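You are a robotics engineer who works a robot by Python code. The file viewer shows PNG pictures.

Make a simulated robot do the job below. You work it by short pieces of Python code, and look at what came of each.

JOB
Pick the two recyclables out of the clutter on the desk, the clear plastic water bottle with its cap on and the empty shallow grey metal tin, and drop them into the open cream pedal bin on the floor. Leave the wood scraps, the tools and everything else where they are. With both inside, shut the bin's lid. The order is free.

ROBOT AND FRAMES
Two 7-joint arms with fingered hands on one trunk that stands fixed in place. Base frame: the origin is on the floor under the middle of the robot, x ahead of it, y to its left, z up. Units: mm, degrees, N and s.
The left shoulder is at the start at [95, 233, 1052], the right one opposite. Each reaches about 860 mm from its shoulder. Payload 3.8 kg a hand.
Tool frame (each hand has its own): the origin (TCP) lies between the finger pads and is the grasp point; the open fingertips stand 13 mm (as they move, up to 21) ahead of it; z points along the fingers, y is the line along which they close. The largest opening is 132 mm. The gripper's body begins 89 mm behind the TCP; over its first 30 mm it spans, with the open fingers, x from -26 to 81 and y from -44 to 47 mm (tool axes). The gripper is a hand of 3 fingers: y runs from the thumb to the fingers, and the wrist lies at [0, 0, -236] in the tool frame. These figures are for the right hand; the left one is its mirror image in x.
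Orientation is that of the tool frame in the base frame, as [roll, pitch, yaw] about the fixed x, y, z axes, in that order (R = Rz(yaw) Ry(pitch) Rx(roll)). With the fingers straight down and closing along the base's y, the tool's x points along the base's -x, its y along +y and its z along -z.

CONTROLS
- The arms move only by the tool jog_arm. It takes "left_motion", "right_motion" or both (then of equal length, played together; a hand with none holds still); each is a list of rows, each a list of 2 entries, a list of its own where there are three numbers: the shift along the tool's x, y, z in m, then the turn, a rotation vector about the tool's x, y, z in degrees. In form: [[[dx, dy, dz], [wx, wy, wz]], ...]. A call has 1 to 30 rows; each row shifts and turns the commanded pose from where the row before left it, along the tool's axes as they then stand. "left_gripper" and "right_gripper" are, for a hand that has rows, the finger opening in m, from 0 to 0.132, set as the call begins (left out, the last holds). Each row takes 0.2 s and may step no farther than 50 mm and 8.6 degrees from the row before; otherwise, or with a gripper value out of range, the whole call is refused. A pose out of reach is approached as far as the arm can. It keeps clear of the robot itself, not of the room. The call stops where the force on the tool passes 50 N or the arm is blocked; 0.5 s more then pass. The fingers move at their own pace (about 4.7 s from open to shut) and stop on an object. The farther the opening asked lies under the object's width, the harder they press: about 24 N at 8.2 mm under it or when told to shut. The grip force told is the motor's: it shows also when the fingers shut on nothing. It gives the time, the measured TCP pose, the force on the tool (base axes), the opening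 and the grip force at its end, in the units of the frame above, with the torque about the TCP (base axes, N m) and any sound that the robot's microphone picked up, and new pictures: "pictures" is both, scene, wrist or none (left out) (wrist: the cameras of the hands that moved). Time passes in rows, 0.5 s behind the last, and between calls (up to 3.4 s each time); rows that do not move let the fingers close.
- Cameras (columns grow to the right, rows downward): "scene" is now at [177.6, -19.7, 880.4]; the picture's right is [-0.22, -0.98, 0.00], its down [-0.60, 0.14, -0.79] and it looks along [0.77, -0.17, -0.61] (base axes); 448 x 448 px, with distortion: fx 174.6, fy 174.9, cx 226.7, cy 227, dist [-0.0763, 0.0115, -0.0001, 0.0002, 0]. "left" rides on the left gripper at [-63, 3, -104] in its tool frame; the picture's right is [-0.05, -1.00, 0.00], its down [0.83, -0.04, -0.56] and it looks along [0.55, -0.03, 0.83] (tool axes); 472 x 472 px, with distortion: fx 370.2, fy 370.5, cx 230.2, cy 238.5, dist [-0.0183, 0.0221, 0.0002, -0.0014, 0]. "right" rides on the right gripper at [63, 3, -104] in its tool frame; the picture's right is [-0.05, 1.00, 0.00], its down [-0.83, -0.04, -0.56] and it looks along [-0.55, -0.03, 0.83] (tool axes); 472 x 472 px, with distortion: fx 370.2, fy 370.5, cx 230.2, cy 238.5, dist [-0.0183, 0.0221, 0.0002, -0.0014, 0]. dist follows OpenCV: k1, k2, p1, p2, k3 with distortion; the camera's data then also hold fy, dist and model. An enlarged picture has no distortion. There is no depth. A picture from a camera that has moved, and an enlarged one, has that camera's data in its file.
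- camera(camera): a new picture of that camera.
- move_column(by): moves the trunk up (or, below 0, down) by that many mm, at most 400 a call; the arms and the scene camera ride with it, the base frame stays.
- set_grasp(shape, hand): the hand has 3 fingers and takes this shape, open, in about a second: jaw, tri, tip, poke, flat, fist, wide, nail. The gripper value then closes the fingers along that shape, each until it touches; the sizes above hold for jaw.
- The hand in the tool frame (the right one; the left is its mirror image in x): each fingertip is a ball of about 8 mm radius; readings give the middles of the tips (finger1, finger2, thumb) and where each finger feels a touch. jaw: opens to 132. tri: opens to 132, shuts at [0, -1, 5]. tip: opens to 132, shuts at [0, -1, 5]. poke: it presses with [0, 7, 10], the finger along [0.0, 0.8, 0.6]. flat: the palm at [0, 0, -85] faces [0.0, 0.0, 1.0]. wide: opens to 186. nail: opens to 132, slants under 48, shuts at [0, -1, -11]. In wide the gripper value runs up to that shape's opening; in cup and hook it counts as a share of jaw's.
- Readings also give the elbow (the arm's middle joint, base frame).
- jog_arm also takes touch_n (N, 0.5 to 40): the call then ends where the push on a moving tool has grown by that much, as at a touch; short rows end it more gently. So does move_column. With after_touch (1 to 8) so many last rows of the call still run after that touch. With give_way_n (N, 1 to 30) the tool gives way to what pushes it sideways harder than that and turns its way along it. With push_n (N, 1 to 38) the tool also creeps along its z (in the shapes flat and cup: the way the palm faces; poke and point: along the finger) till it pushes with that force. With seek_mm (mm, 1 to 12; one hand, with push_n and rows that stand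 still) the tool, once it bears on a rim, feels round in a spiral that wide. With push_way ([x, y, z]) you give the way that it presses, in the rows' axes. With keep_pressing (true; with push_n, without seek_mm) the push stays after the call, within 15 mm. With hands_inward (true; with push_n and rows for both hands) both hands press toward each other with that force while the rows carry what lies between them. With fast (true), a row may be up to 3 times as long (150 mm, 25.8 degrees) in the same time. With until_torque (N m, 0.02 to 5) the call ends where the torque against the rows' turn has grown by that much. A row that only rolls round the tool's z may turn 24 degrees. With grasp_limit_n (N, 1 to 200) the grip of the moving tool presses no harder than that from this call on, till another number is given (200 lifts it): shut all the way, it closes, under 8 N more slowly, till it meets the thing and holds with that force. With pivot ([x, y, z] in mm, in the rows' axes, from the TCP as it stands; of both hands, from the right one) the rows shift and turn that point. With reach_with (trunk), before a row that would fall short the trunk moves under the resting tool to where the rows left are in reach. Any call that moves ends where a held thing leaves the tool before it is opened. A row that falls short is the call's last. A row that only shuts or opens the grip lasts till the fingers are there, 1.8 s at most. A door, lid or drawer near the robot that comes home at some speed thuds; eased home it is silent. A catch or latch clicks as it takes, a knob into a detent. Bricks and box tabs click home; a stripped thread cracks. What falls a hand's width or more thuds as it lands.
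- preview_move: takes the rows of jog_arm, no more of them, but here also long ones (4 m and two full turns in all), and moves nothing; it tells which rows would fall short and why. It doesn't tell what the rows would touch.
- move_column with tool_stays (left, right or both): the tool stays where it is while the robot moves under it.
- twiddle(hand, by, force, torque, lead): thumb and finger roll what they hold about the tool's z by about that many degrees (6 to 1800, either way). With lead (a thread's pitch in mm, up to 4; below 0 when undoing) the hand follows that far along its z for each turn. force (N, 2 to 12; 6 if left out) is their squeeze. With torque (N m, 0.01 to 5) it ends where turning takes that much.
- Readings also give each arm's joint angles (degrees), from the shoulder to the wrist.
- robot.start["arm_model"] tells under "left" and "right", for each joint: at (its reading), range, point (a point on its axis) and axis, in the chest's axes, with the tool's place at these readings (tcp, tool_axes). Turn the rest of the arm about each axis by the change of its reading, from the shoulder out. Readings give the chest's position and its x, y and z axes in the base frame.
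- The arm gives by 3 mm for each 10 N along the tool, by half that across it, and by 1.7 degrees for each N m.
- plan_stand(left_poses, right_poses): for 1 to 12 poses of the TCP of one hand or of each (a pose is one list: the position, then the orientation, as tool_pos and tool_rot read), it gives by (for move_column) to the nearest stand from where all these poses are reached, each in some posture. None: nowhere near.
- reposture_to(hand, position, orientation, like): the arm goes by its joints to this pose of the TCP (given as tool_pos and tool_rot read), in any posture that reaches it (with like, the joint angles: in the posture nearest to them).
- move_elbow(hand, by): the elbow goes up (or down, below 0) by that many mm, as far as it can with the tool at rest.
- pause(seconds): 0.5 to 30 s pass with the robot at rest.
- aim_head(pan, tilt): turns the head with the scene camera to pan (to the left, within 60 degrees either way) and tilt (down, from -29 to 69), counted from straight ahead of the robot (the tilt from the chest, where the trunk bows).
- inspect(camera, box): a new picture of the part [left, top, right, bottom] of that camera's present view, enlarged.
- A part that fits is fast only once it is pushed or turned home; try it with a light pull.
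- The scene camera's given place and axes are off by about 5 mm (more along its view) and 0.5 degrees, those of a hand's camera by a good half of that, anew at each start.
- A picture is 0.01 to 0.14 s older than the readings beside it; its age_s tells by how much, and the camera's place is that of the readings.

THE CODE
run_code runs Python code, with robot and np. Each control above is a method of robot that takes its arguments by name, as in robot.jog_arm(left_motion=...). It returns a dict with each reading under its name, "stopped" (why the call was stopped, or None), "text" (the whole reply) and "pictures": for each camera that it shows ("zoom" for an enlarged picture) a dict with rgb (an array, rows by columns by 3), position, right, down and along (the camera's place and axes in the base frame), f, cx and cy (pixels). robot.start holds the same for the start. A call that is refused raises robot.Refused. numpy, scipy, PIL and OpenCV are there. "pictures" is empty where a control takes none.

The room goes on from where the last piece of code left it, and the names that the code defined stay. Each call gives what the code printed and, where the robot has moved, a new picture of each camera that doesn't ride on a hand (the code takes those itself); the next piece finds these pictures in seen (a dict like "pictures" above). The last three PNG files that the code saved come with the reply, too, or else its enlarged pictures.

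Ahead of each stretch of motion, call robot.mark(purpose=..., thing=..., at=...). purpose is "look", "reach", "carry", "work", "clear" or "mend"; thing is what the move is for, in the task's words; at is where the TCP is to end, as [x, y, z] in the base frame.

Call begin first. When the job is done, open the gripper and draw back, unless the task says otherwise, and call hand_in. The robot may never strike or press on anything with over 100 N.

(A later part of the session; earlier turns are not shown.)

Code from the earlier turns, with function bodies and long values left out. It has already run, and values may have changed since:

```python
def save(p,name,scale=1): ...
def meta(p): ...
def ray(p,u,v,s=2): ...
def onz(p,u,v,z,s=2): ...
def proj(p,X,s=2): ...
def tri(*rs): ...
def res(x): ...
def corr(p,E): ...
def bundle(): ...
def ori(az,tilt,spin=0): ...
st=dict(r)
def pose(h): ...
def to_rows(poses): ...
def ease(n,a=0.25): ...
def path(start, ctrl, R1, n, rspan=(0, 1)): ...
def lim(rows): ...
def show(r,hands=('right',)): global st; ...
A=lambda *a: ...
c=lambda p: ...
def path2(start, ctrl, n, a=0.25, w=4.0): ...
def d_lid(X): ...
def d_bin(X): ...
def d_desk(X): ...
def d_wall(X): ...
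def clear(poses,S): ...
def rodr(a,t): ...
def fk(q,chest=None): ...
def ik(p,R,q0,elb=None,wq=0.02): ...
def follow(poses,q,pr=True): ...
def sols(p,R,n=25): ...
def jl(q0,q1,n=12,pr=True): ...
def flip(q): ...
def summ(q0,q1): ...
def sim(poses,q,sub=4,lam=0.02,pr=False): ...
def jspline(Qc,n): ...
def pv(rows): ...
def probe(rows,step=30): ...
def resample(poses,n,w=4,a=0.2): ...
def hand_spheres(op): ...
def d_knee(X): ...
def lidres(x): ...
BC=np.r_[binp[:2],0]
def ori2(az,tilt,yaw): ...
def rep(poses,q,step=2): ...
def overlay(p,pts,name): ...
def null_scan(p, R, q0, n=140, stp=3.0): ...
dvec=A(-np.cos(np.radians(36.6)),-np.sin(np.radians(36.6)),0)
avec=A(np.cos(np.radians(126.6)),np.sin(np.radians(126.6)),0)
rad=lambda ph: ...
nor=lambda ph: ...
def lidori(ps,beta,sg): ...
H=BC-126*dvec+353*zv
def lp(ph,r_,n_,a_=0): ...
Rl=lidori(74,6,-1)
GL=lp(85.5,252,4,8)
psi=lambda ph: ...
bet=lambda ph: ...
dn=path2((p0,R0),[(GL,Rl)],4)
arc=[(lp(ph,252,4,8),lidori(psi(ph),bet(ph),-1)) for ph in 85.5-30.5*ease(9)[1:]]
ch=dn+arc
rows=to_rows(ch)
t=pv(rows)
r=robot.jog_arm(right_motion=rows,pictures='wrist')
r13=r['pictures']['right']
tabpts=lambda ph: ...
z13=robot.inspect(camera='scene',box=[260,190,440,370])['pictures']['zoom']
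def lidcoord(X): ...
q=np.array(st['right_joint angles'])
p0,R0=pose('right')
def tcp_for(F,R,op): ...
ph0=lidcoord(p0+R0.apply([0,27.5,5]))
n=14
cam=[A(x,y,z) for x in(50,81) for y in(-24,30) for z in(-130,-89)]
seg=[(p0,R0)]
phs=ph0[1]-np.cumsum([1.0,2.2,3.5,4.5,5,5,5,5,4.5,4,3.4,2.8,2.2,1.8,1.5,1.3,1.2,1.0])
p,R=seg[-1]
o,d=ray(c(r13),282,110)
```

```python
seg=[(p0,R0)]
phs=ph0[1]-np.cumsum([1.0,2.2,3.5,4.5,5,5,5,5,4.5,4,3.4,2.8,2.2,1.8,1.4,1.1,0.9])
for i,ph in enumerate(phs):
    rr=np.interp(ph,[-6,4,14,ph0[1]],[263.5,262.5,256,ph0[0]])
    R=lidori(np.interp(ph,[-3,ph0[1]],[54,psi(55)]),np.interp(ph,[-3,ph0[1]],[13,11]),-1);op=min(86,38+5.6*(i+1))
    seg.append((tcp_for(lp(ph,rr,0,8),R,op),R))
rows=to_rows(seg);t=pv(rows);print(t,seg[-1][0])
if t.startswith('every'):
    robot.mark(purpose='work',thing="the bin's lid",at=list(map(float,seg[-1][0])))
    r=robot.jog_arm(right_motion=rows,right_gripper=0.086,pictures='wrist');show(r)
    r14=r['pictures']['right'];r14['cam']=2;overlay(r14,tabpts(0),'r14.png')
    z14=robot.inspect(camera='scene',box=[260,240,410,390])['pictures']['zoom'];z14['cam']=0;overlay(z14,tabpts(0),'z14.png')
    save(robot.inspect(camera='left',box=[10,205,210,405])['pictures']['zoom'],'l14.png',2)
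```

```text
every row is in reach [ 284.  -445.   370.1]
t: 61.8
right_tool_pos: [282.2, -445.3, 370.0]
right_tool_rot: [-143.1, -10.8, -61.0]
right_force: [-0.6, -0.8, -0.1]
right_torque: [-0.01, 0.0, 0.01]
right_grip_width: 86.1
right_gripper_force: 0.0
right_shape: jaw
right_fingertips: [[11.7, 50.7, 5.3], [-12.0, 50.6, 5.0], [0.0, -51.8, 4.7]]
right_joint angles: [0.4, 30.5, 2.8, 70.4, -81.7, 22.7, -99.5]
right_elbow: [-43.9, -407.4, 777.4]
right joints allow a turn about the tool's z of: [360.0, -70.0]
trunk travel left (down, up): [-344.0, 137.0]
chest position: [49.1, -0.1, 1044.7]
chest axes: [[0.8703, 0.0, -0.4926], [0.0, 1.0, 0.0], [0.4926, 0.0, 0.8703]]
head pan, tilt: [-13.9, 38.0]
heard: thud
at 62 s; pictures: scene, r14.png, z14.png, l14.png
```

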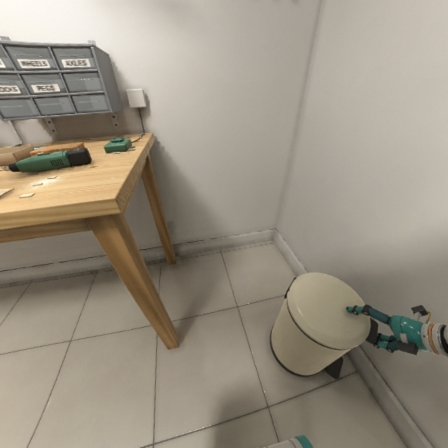

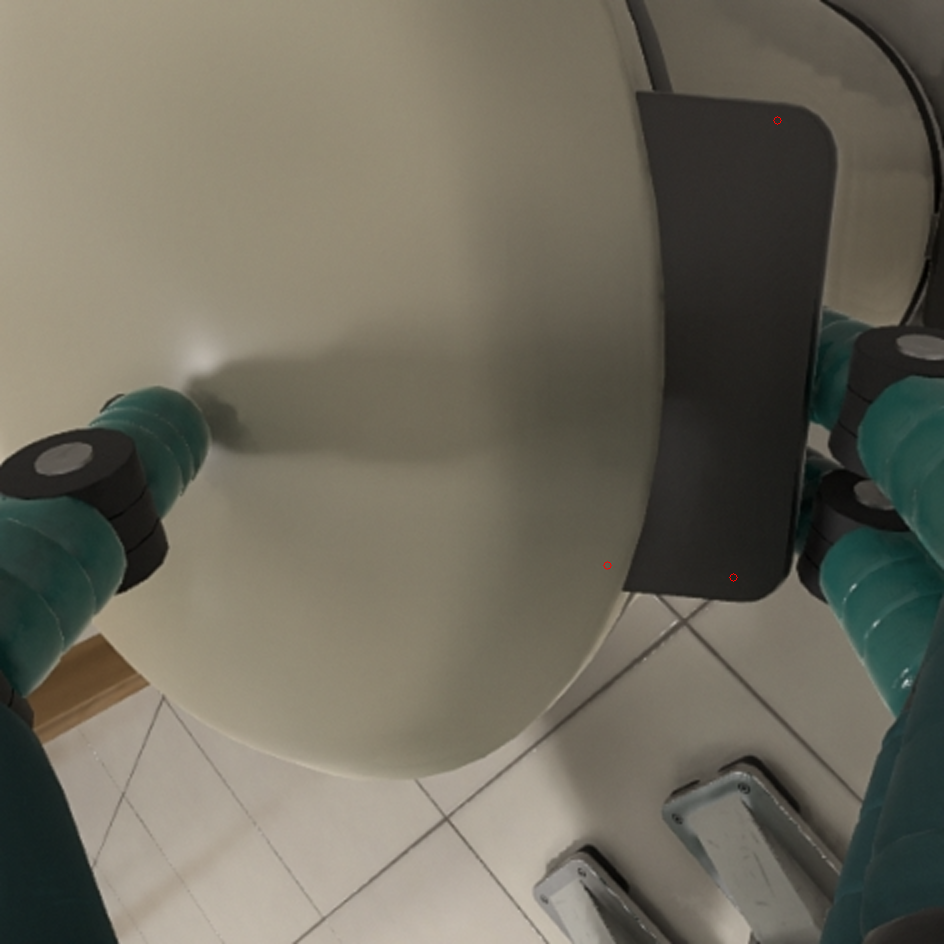

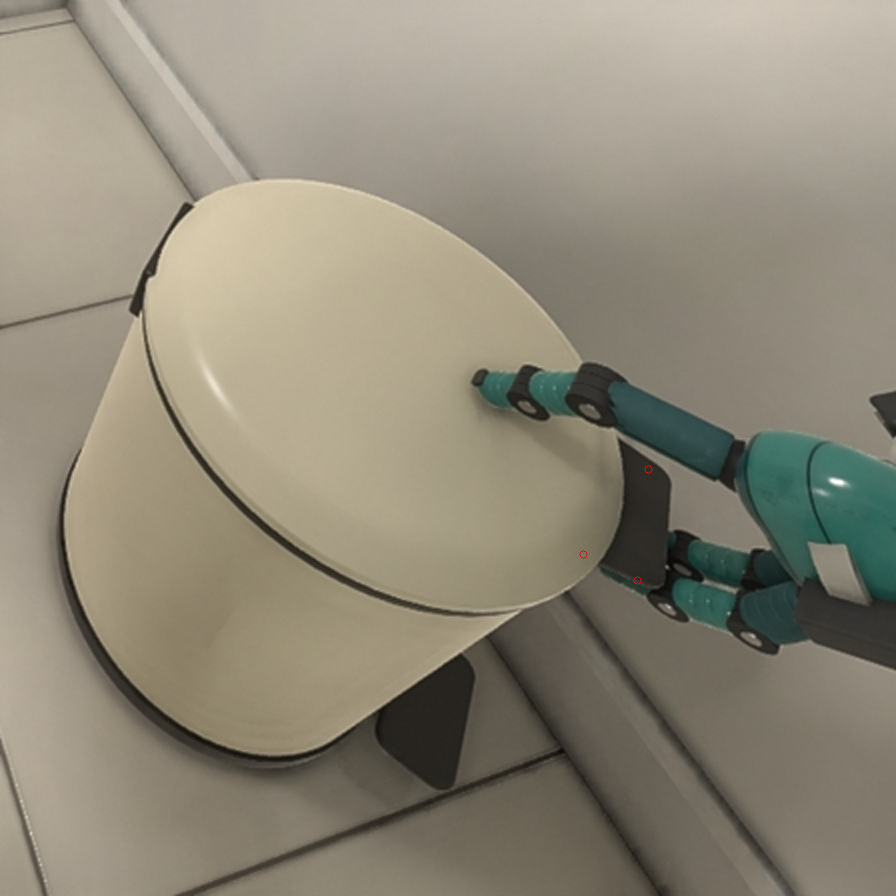

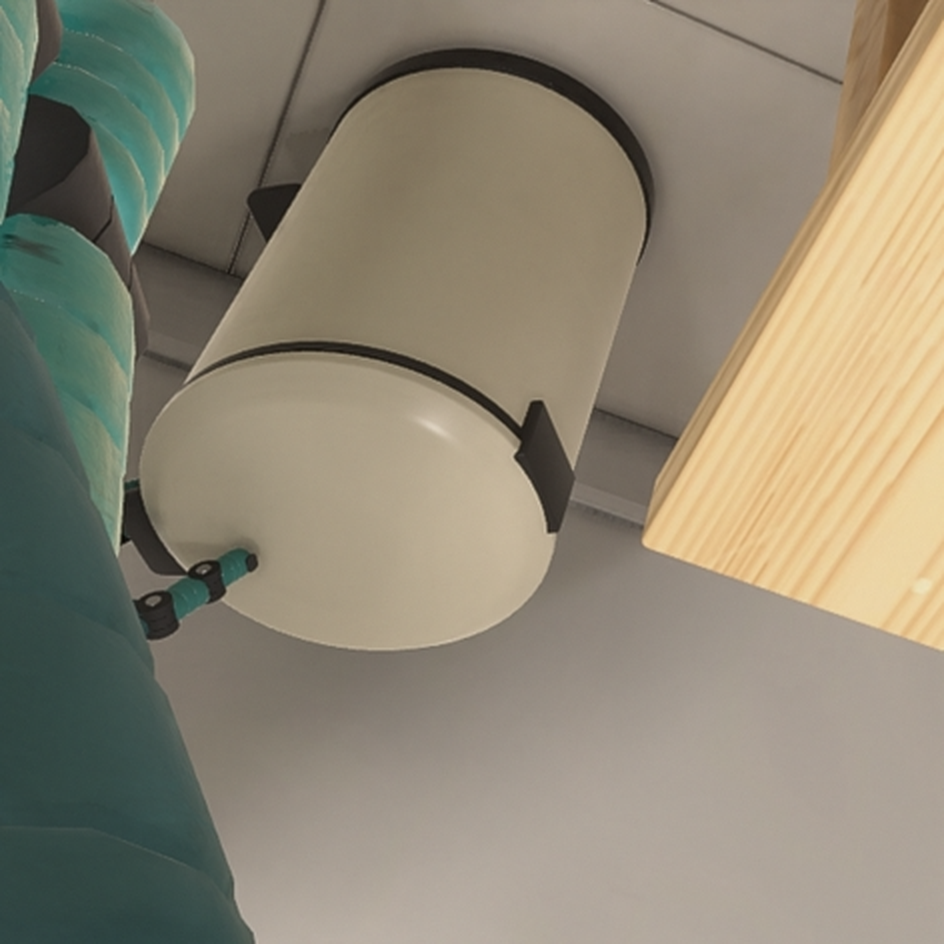

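```python
q=np.array(st['right_joint angles']);p0,R0=pose('right')
END=A(195,-335,450)
outp=path2((p0,R0),[(p0+[-90,14,0],R0),(END,ori2(15,24,122))],9,a=0.3)
Q=rep(outp,q,1);clear(outp,hand_spheres(132))
print([(np.round(lidcoord(p+R.apply([12,51,5]))[0]),np.round((p+R.apply([12,51,5]))[2])) for p,R in outp])
rows=to_rows(outp);t=pv(rows);print(t)
if t.startswith('every') and min(fk(x)[2][3][1] for x in Q)>-480:
    robot.mark(purpose='clear',thing="the bin's lid",at=list(map(float,END)))
    r=robot.jog_arm(right_motion=rows,right_gripper=0.132);show(r)
    z15=robot.inspect(camera='scene',box=[250,240,400,390])['pictures']['zoom'];z15['cam']=0;save(z15,'z15.png',2)
    l15=robot.camera(camera='left')['pictures']['left'];save(l15,'l15.png',2)
    zl15=robot.inspect(camera='left',box=[35,240,155,360])['pictures']['zoom'];zl15['cam']=1;save(zl15,'zl15.png',2)
```

```text
[ 274.  -443.8  370.2] [  -0.9   29.8    3.3   71.1  -81.3   22.7 -100.9] 0.0 [ -50.2 -404.7  779.8]
[ 256.2 -438.9  372. ] [  -3.5   29.1    3.4   73.2  -81.3   22.1 -101.4] 0.0 [ -64.7 -401.5  784.9]
[ 233.  -427.1  378.7] [ -7.7  29.9   0.8  78.3 -84.7  19.1 -96.2] 0.0 [ -85.  -404.3  798.6]
[ 215.6 -411.   389.8] [-11.5  33.   -4.1  85.1 -97.7  14.4 -79.2] 0.1 [ -99.3 -416.6  817.5]
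[ 204.5 -392.6  403.6] [ -14.9   27.9    0.4   92.6 -119.    20.7  -62.9] 0.0 [-122.6 -393.2  818.8]
[ 198.2 -373.3  418.7] [ -17.1   22.1    4.3   99.8 -131.8   28.9  -55.4] 0.0 [-140.2 -364.5  816.7]
[ 195.4 -353.9  434.4] [ -18.4   17.5    6.1  106.6 -141.1   36.8  -50. ] 0.0 [-150.7 -340.5  814.7]
[ 194.9 -340.9  445.1] [ -18.9   14.9    6.4  110.9 -146.3   41.9  -46.9] 0.0 [-154.8 -326.6  813. ]
[ 195. -335.  450.] [ -19.    13.9    6.4  112.7 -148.4   44.2  -45.6] 0.0 [-156.  -320.9  812. ]
lid [126, 131, 142, 153, 156, 151, 142, 130, 122, 118]
bin [21, 27, 41, 57, 68, 78, 87, 97, 105, 108]
desk [499, 500, 500, 495, 485, 471, 454, 436, 423, 417]
wall [50, 51, 56, 68, 85, 105, 125, 145, 159, 166]
sh [545, 544, 538, 523, 501, 475, 447, 420, 402, 393]
[(np.float64(266.0), np.float64(338.0)), (np.float64(272.0), np.float64(338.0)), (np.float64(283.0), np.float64(340.0)), (np.float64(295.0), np.float64(348.0)), (np.float64(300.0), np.float64(360.0)), (np.float64(300.0), np.float64(375.0)), (np.float64(297.0), np.float64(392.0)), (np.float64(292.0), np.float64(410.0)), (np.float64(288.0), np.float64(422.0)), (np.float64(286.0), np.float64(427.0))]
every row is in reach
t: 64.1
right_tool_pos: [196.8, -337.4, 452.1]
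right_tool_rot: [-157.0, -6.6, -59.7]
right_force: [0.3, 0.0, -0.1]
right_torque: [0.01, 0.02, 0.02]
right_grip_width: 131.5
right_gripper_force: 0.0
right_shape: jaw
right_fingertips: [[11.8, 75.3, 4.9], [-12.1, 73.5, 4.7], [-0.2, -74.4, 5.0]]
right_joint angles: [-18.7, 14.7, 6.5, 113.4, -148.5, 45.2, -44.1]
right_elbow: [-155.2, -324.8, 811.5]
right joints allow a turn about the tool's z of: [50.0, -170.0]
trunk travel left (down, up): [-344.0, 137.0]
chest position: [47.8, -0.8, 1041.7]
chest axes: [[0.8696, 0.0, -0.4937], [0.0, 1.0, 0.0001], [0.4937, -0.0001, 0.8696]]
head pan, tilt: [-13.9, 38.0]
at 64 s; pictures: scene, z15.png, l15.png, zl15.png
```

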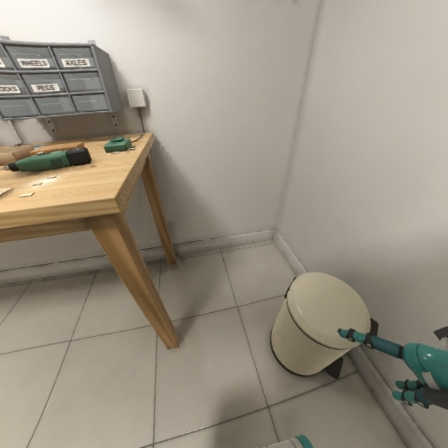

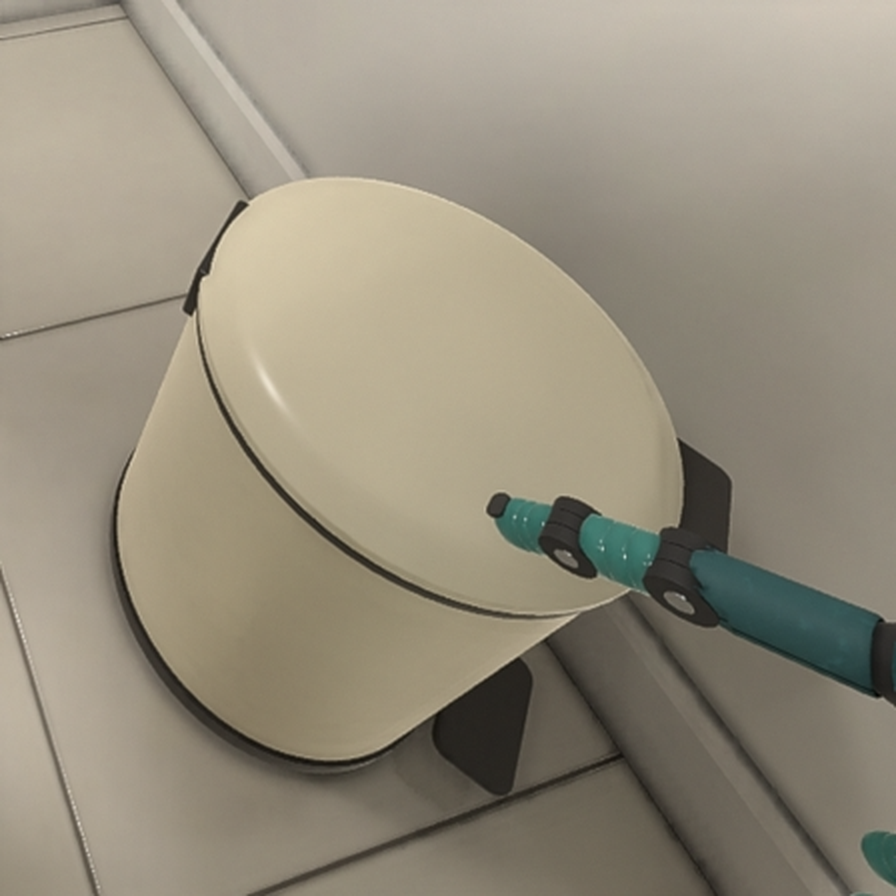

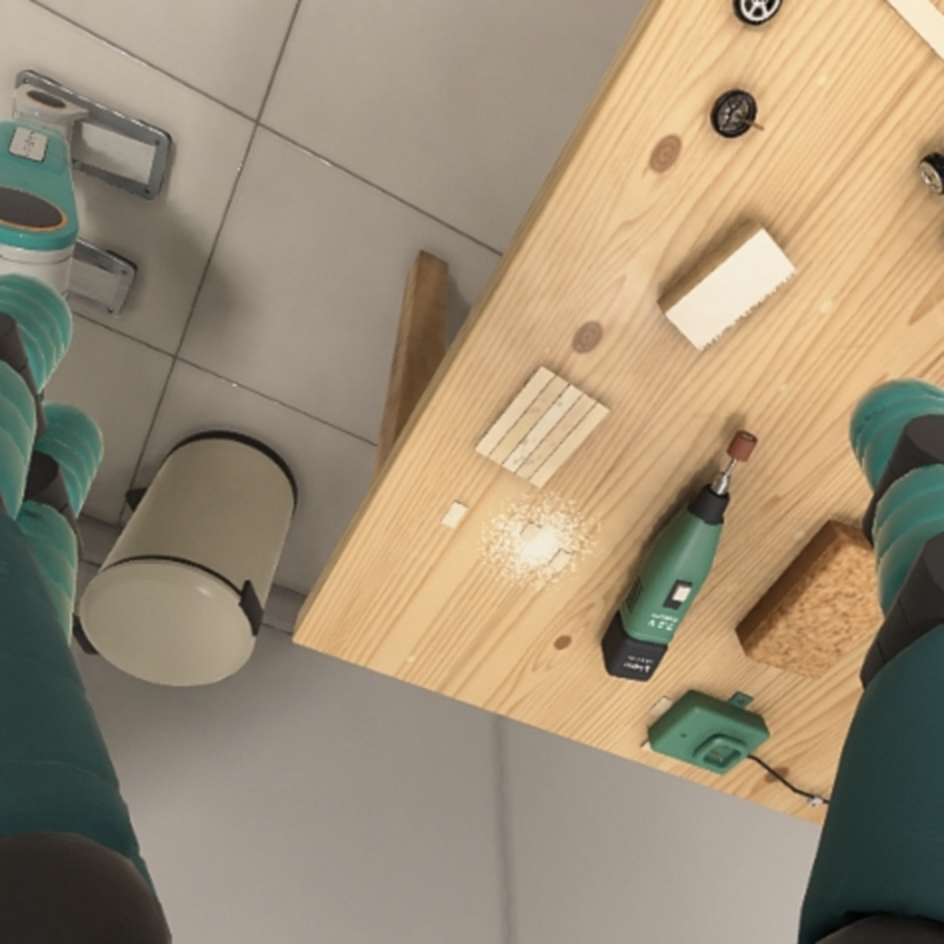

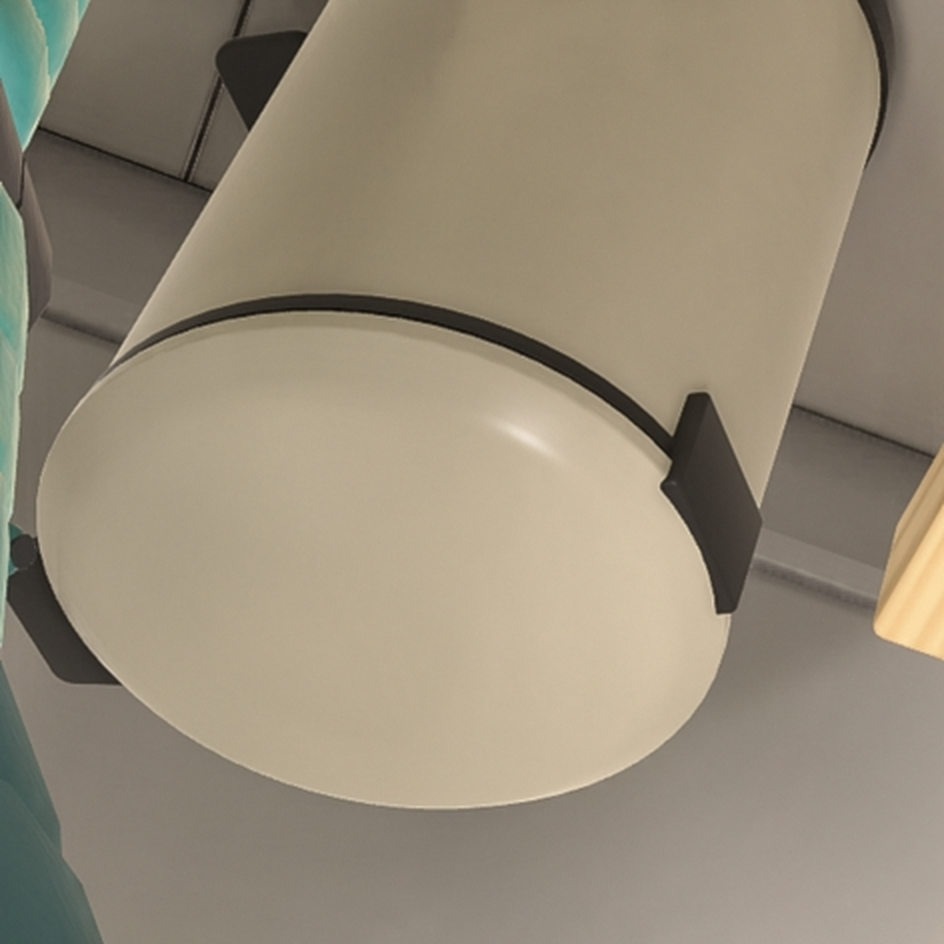

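Request:
hand_in()

```text
Handed in.
```

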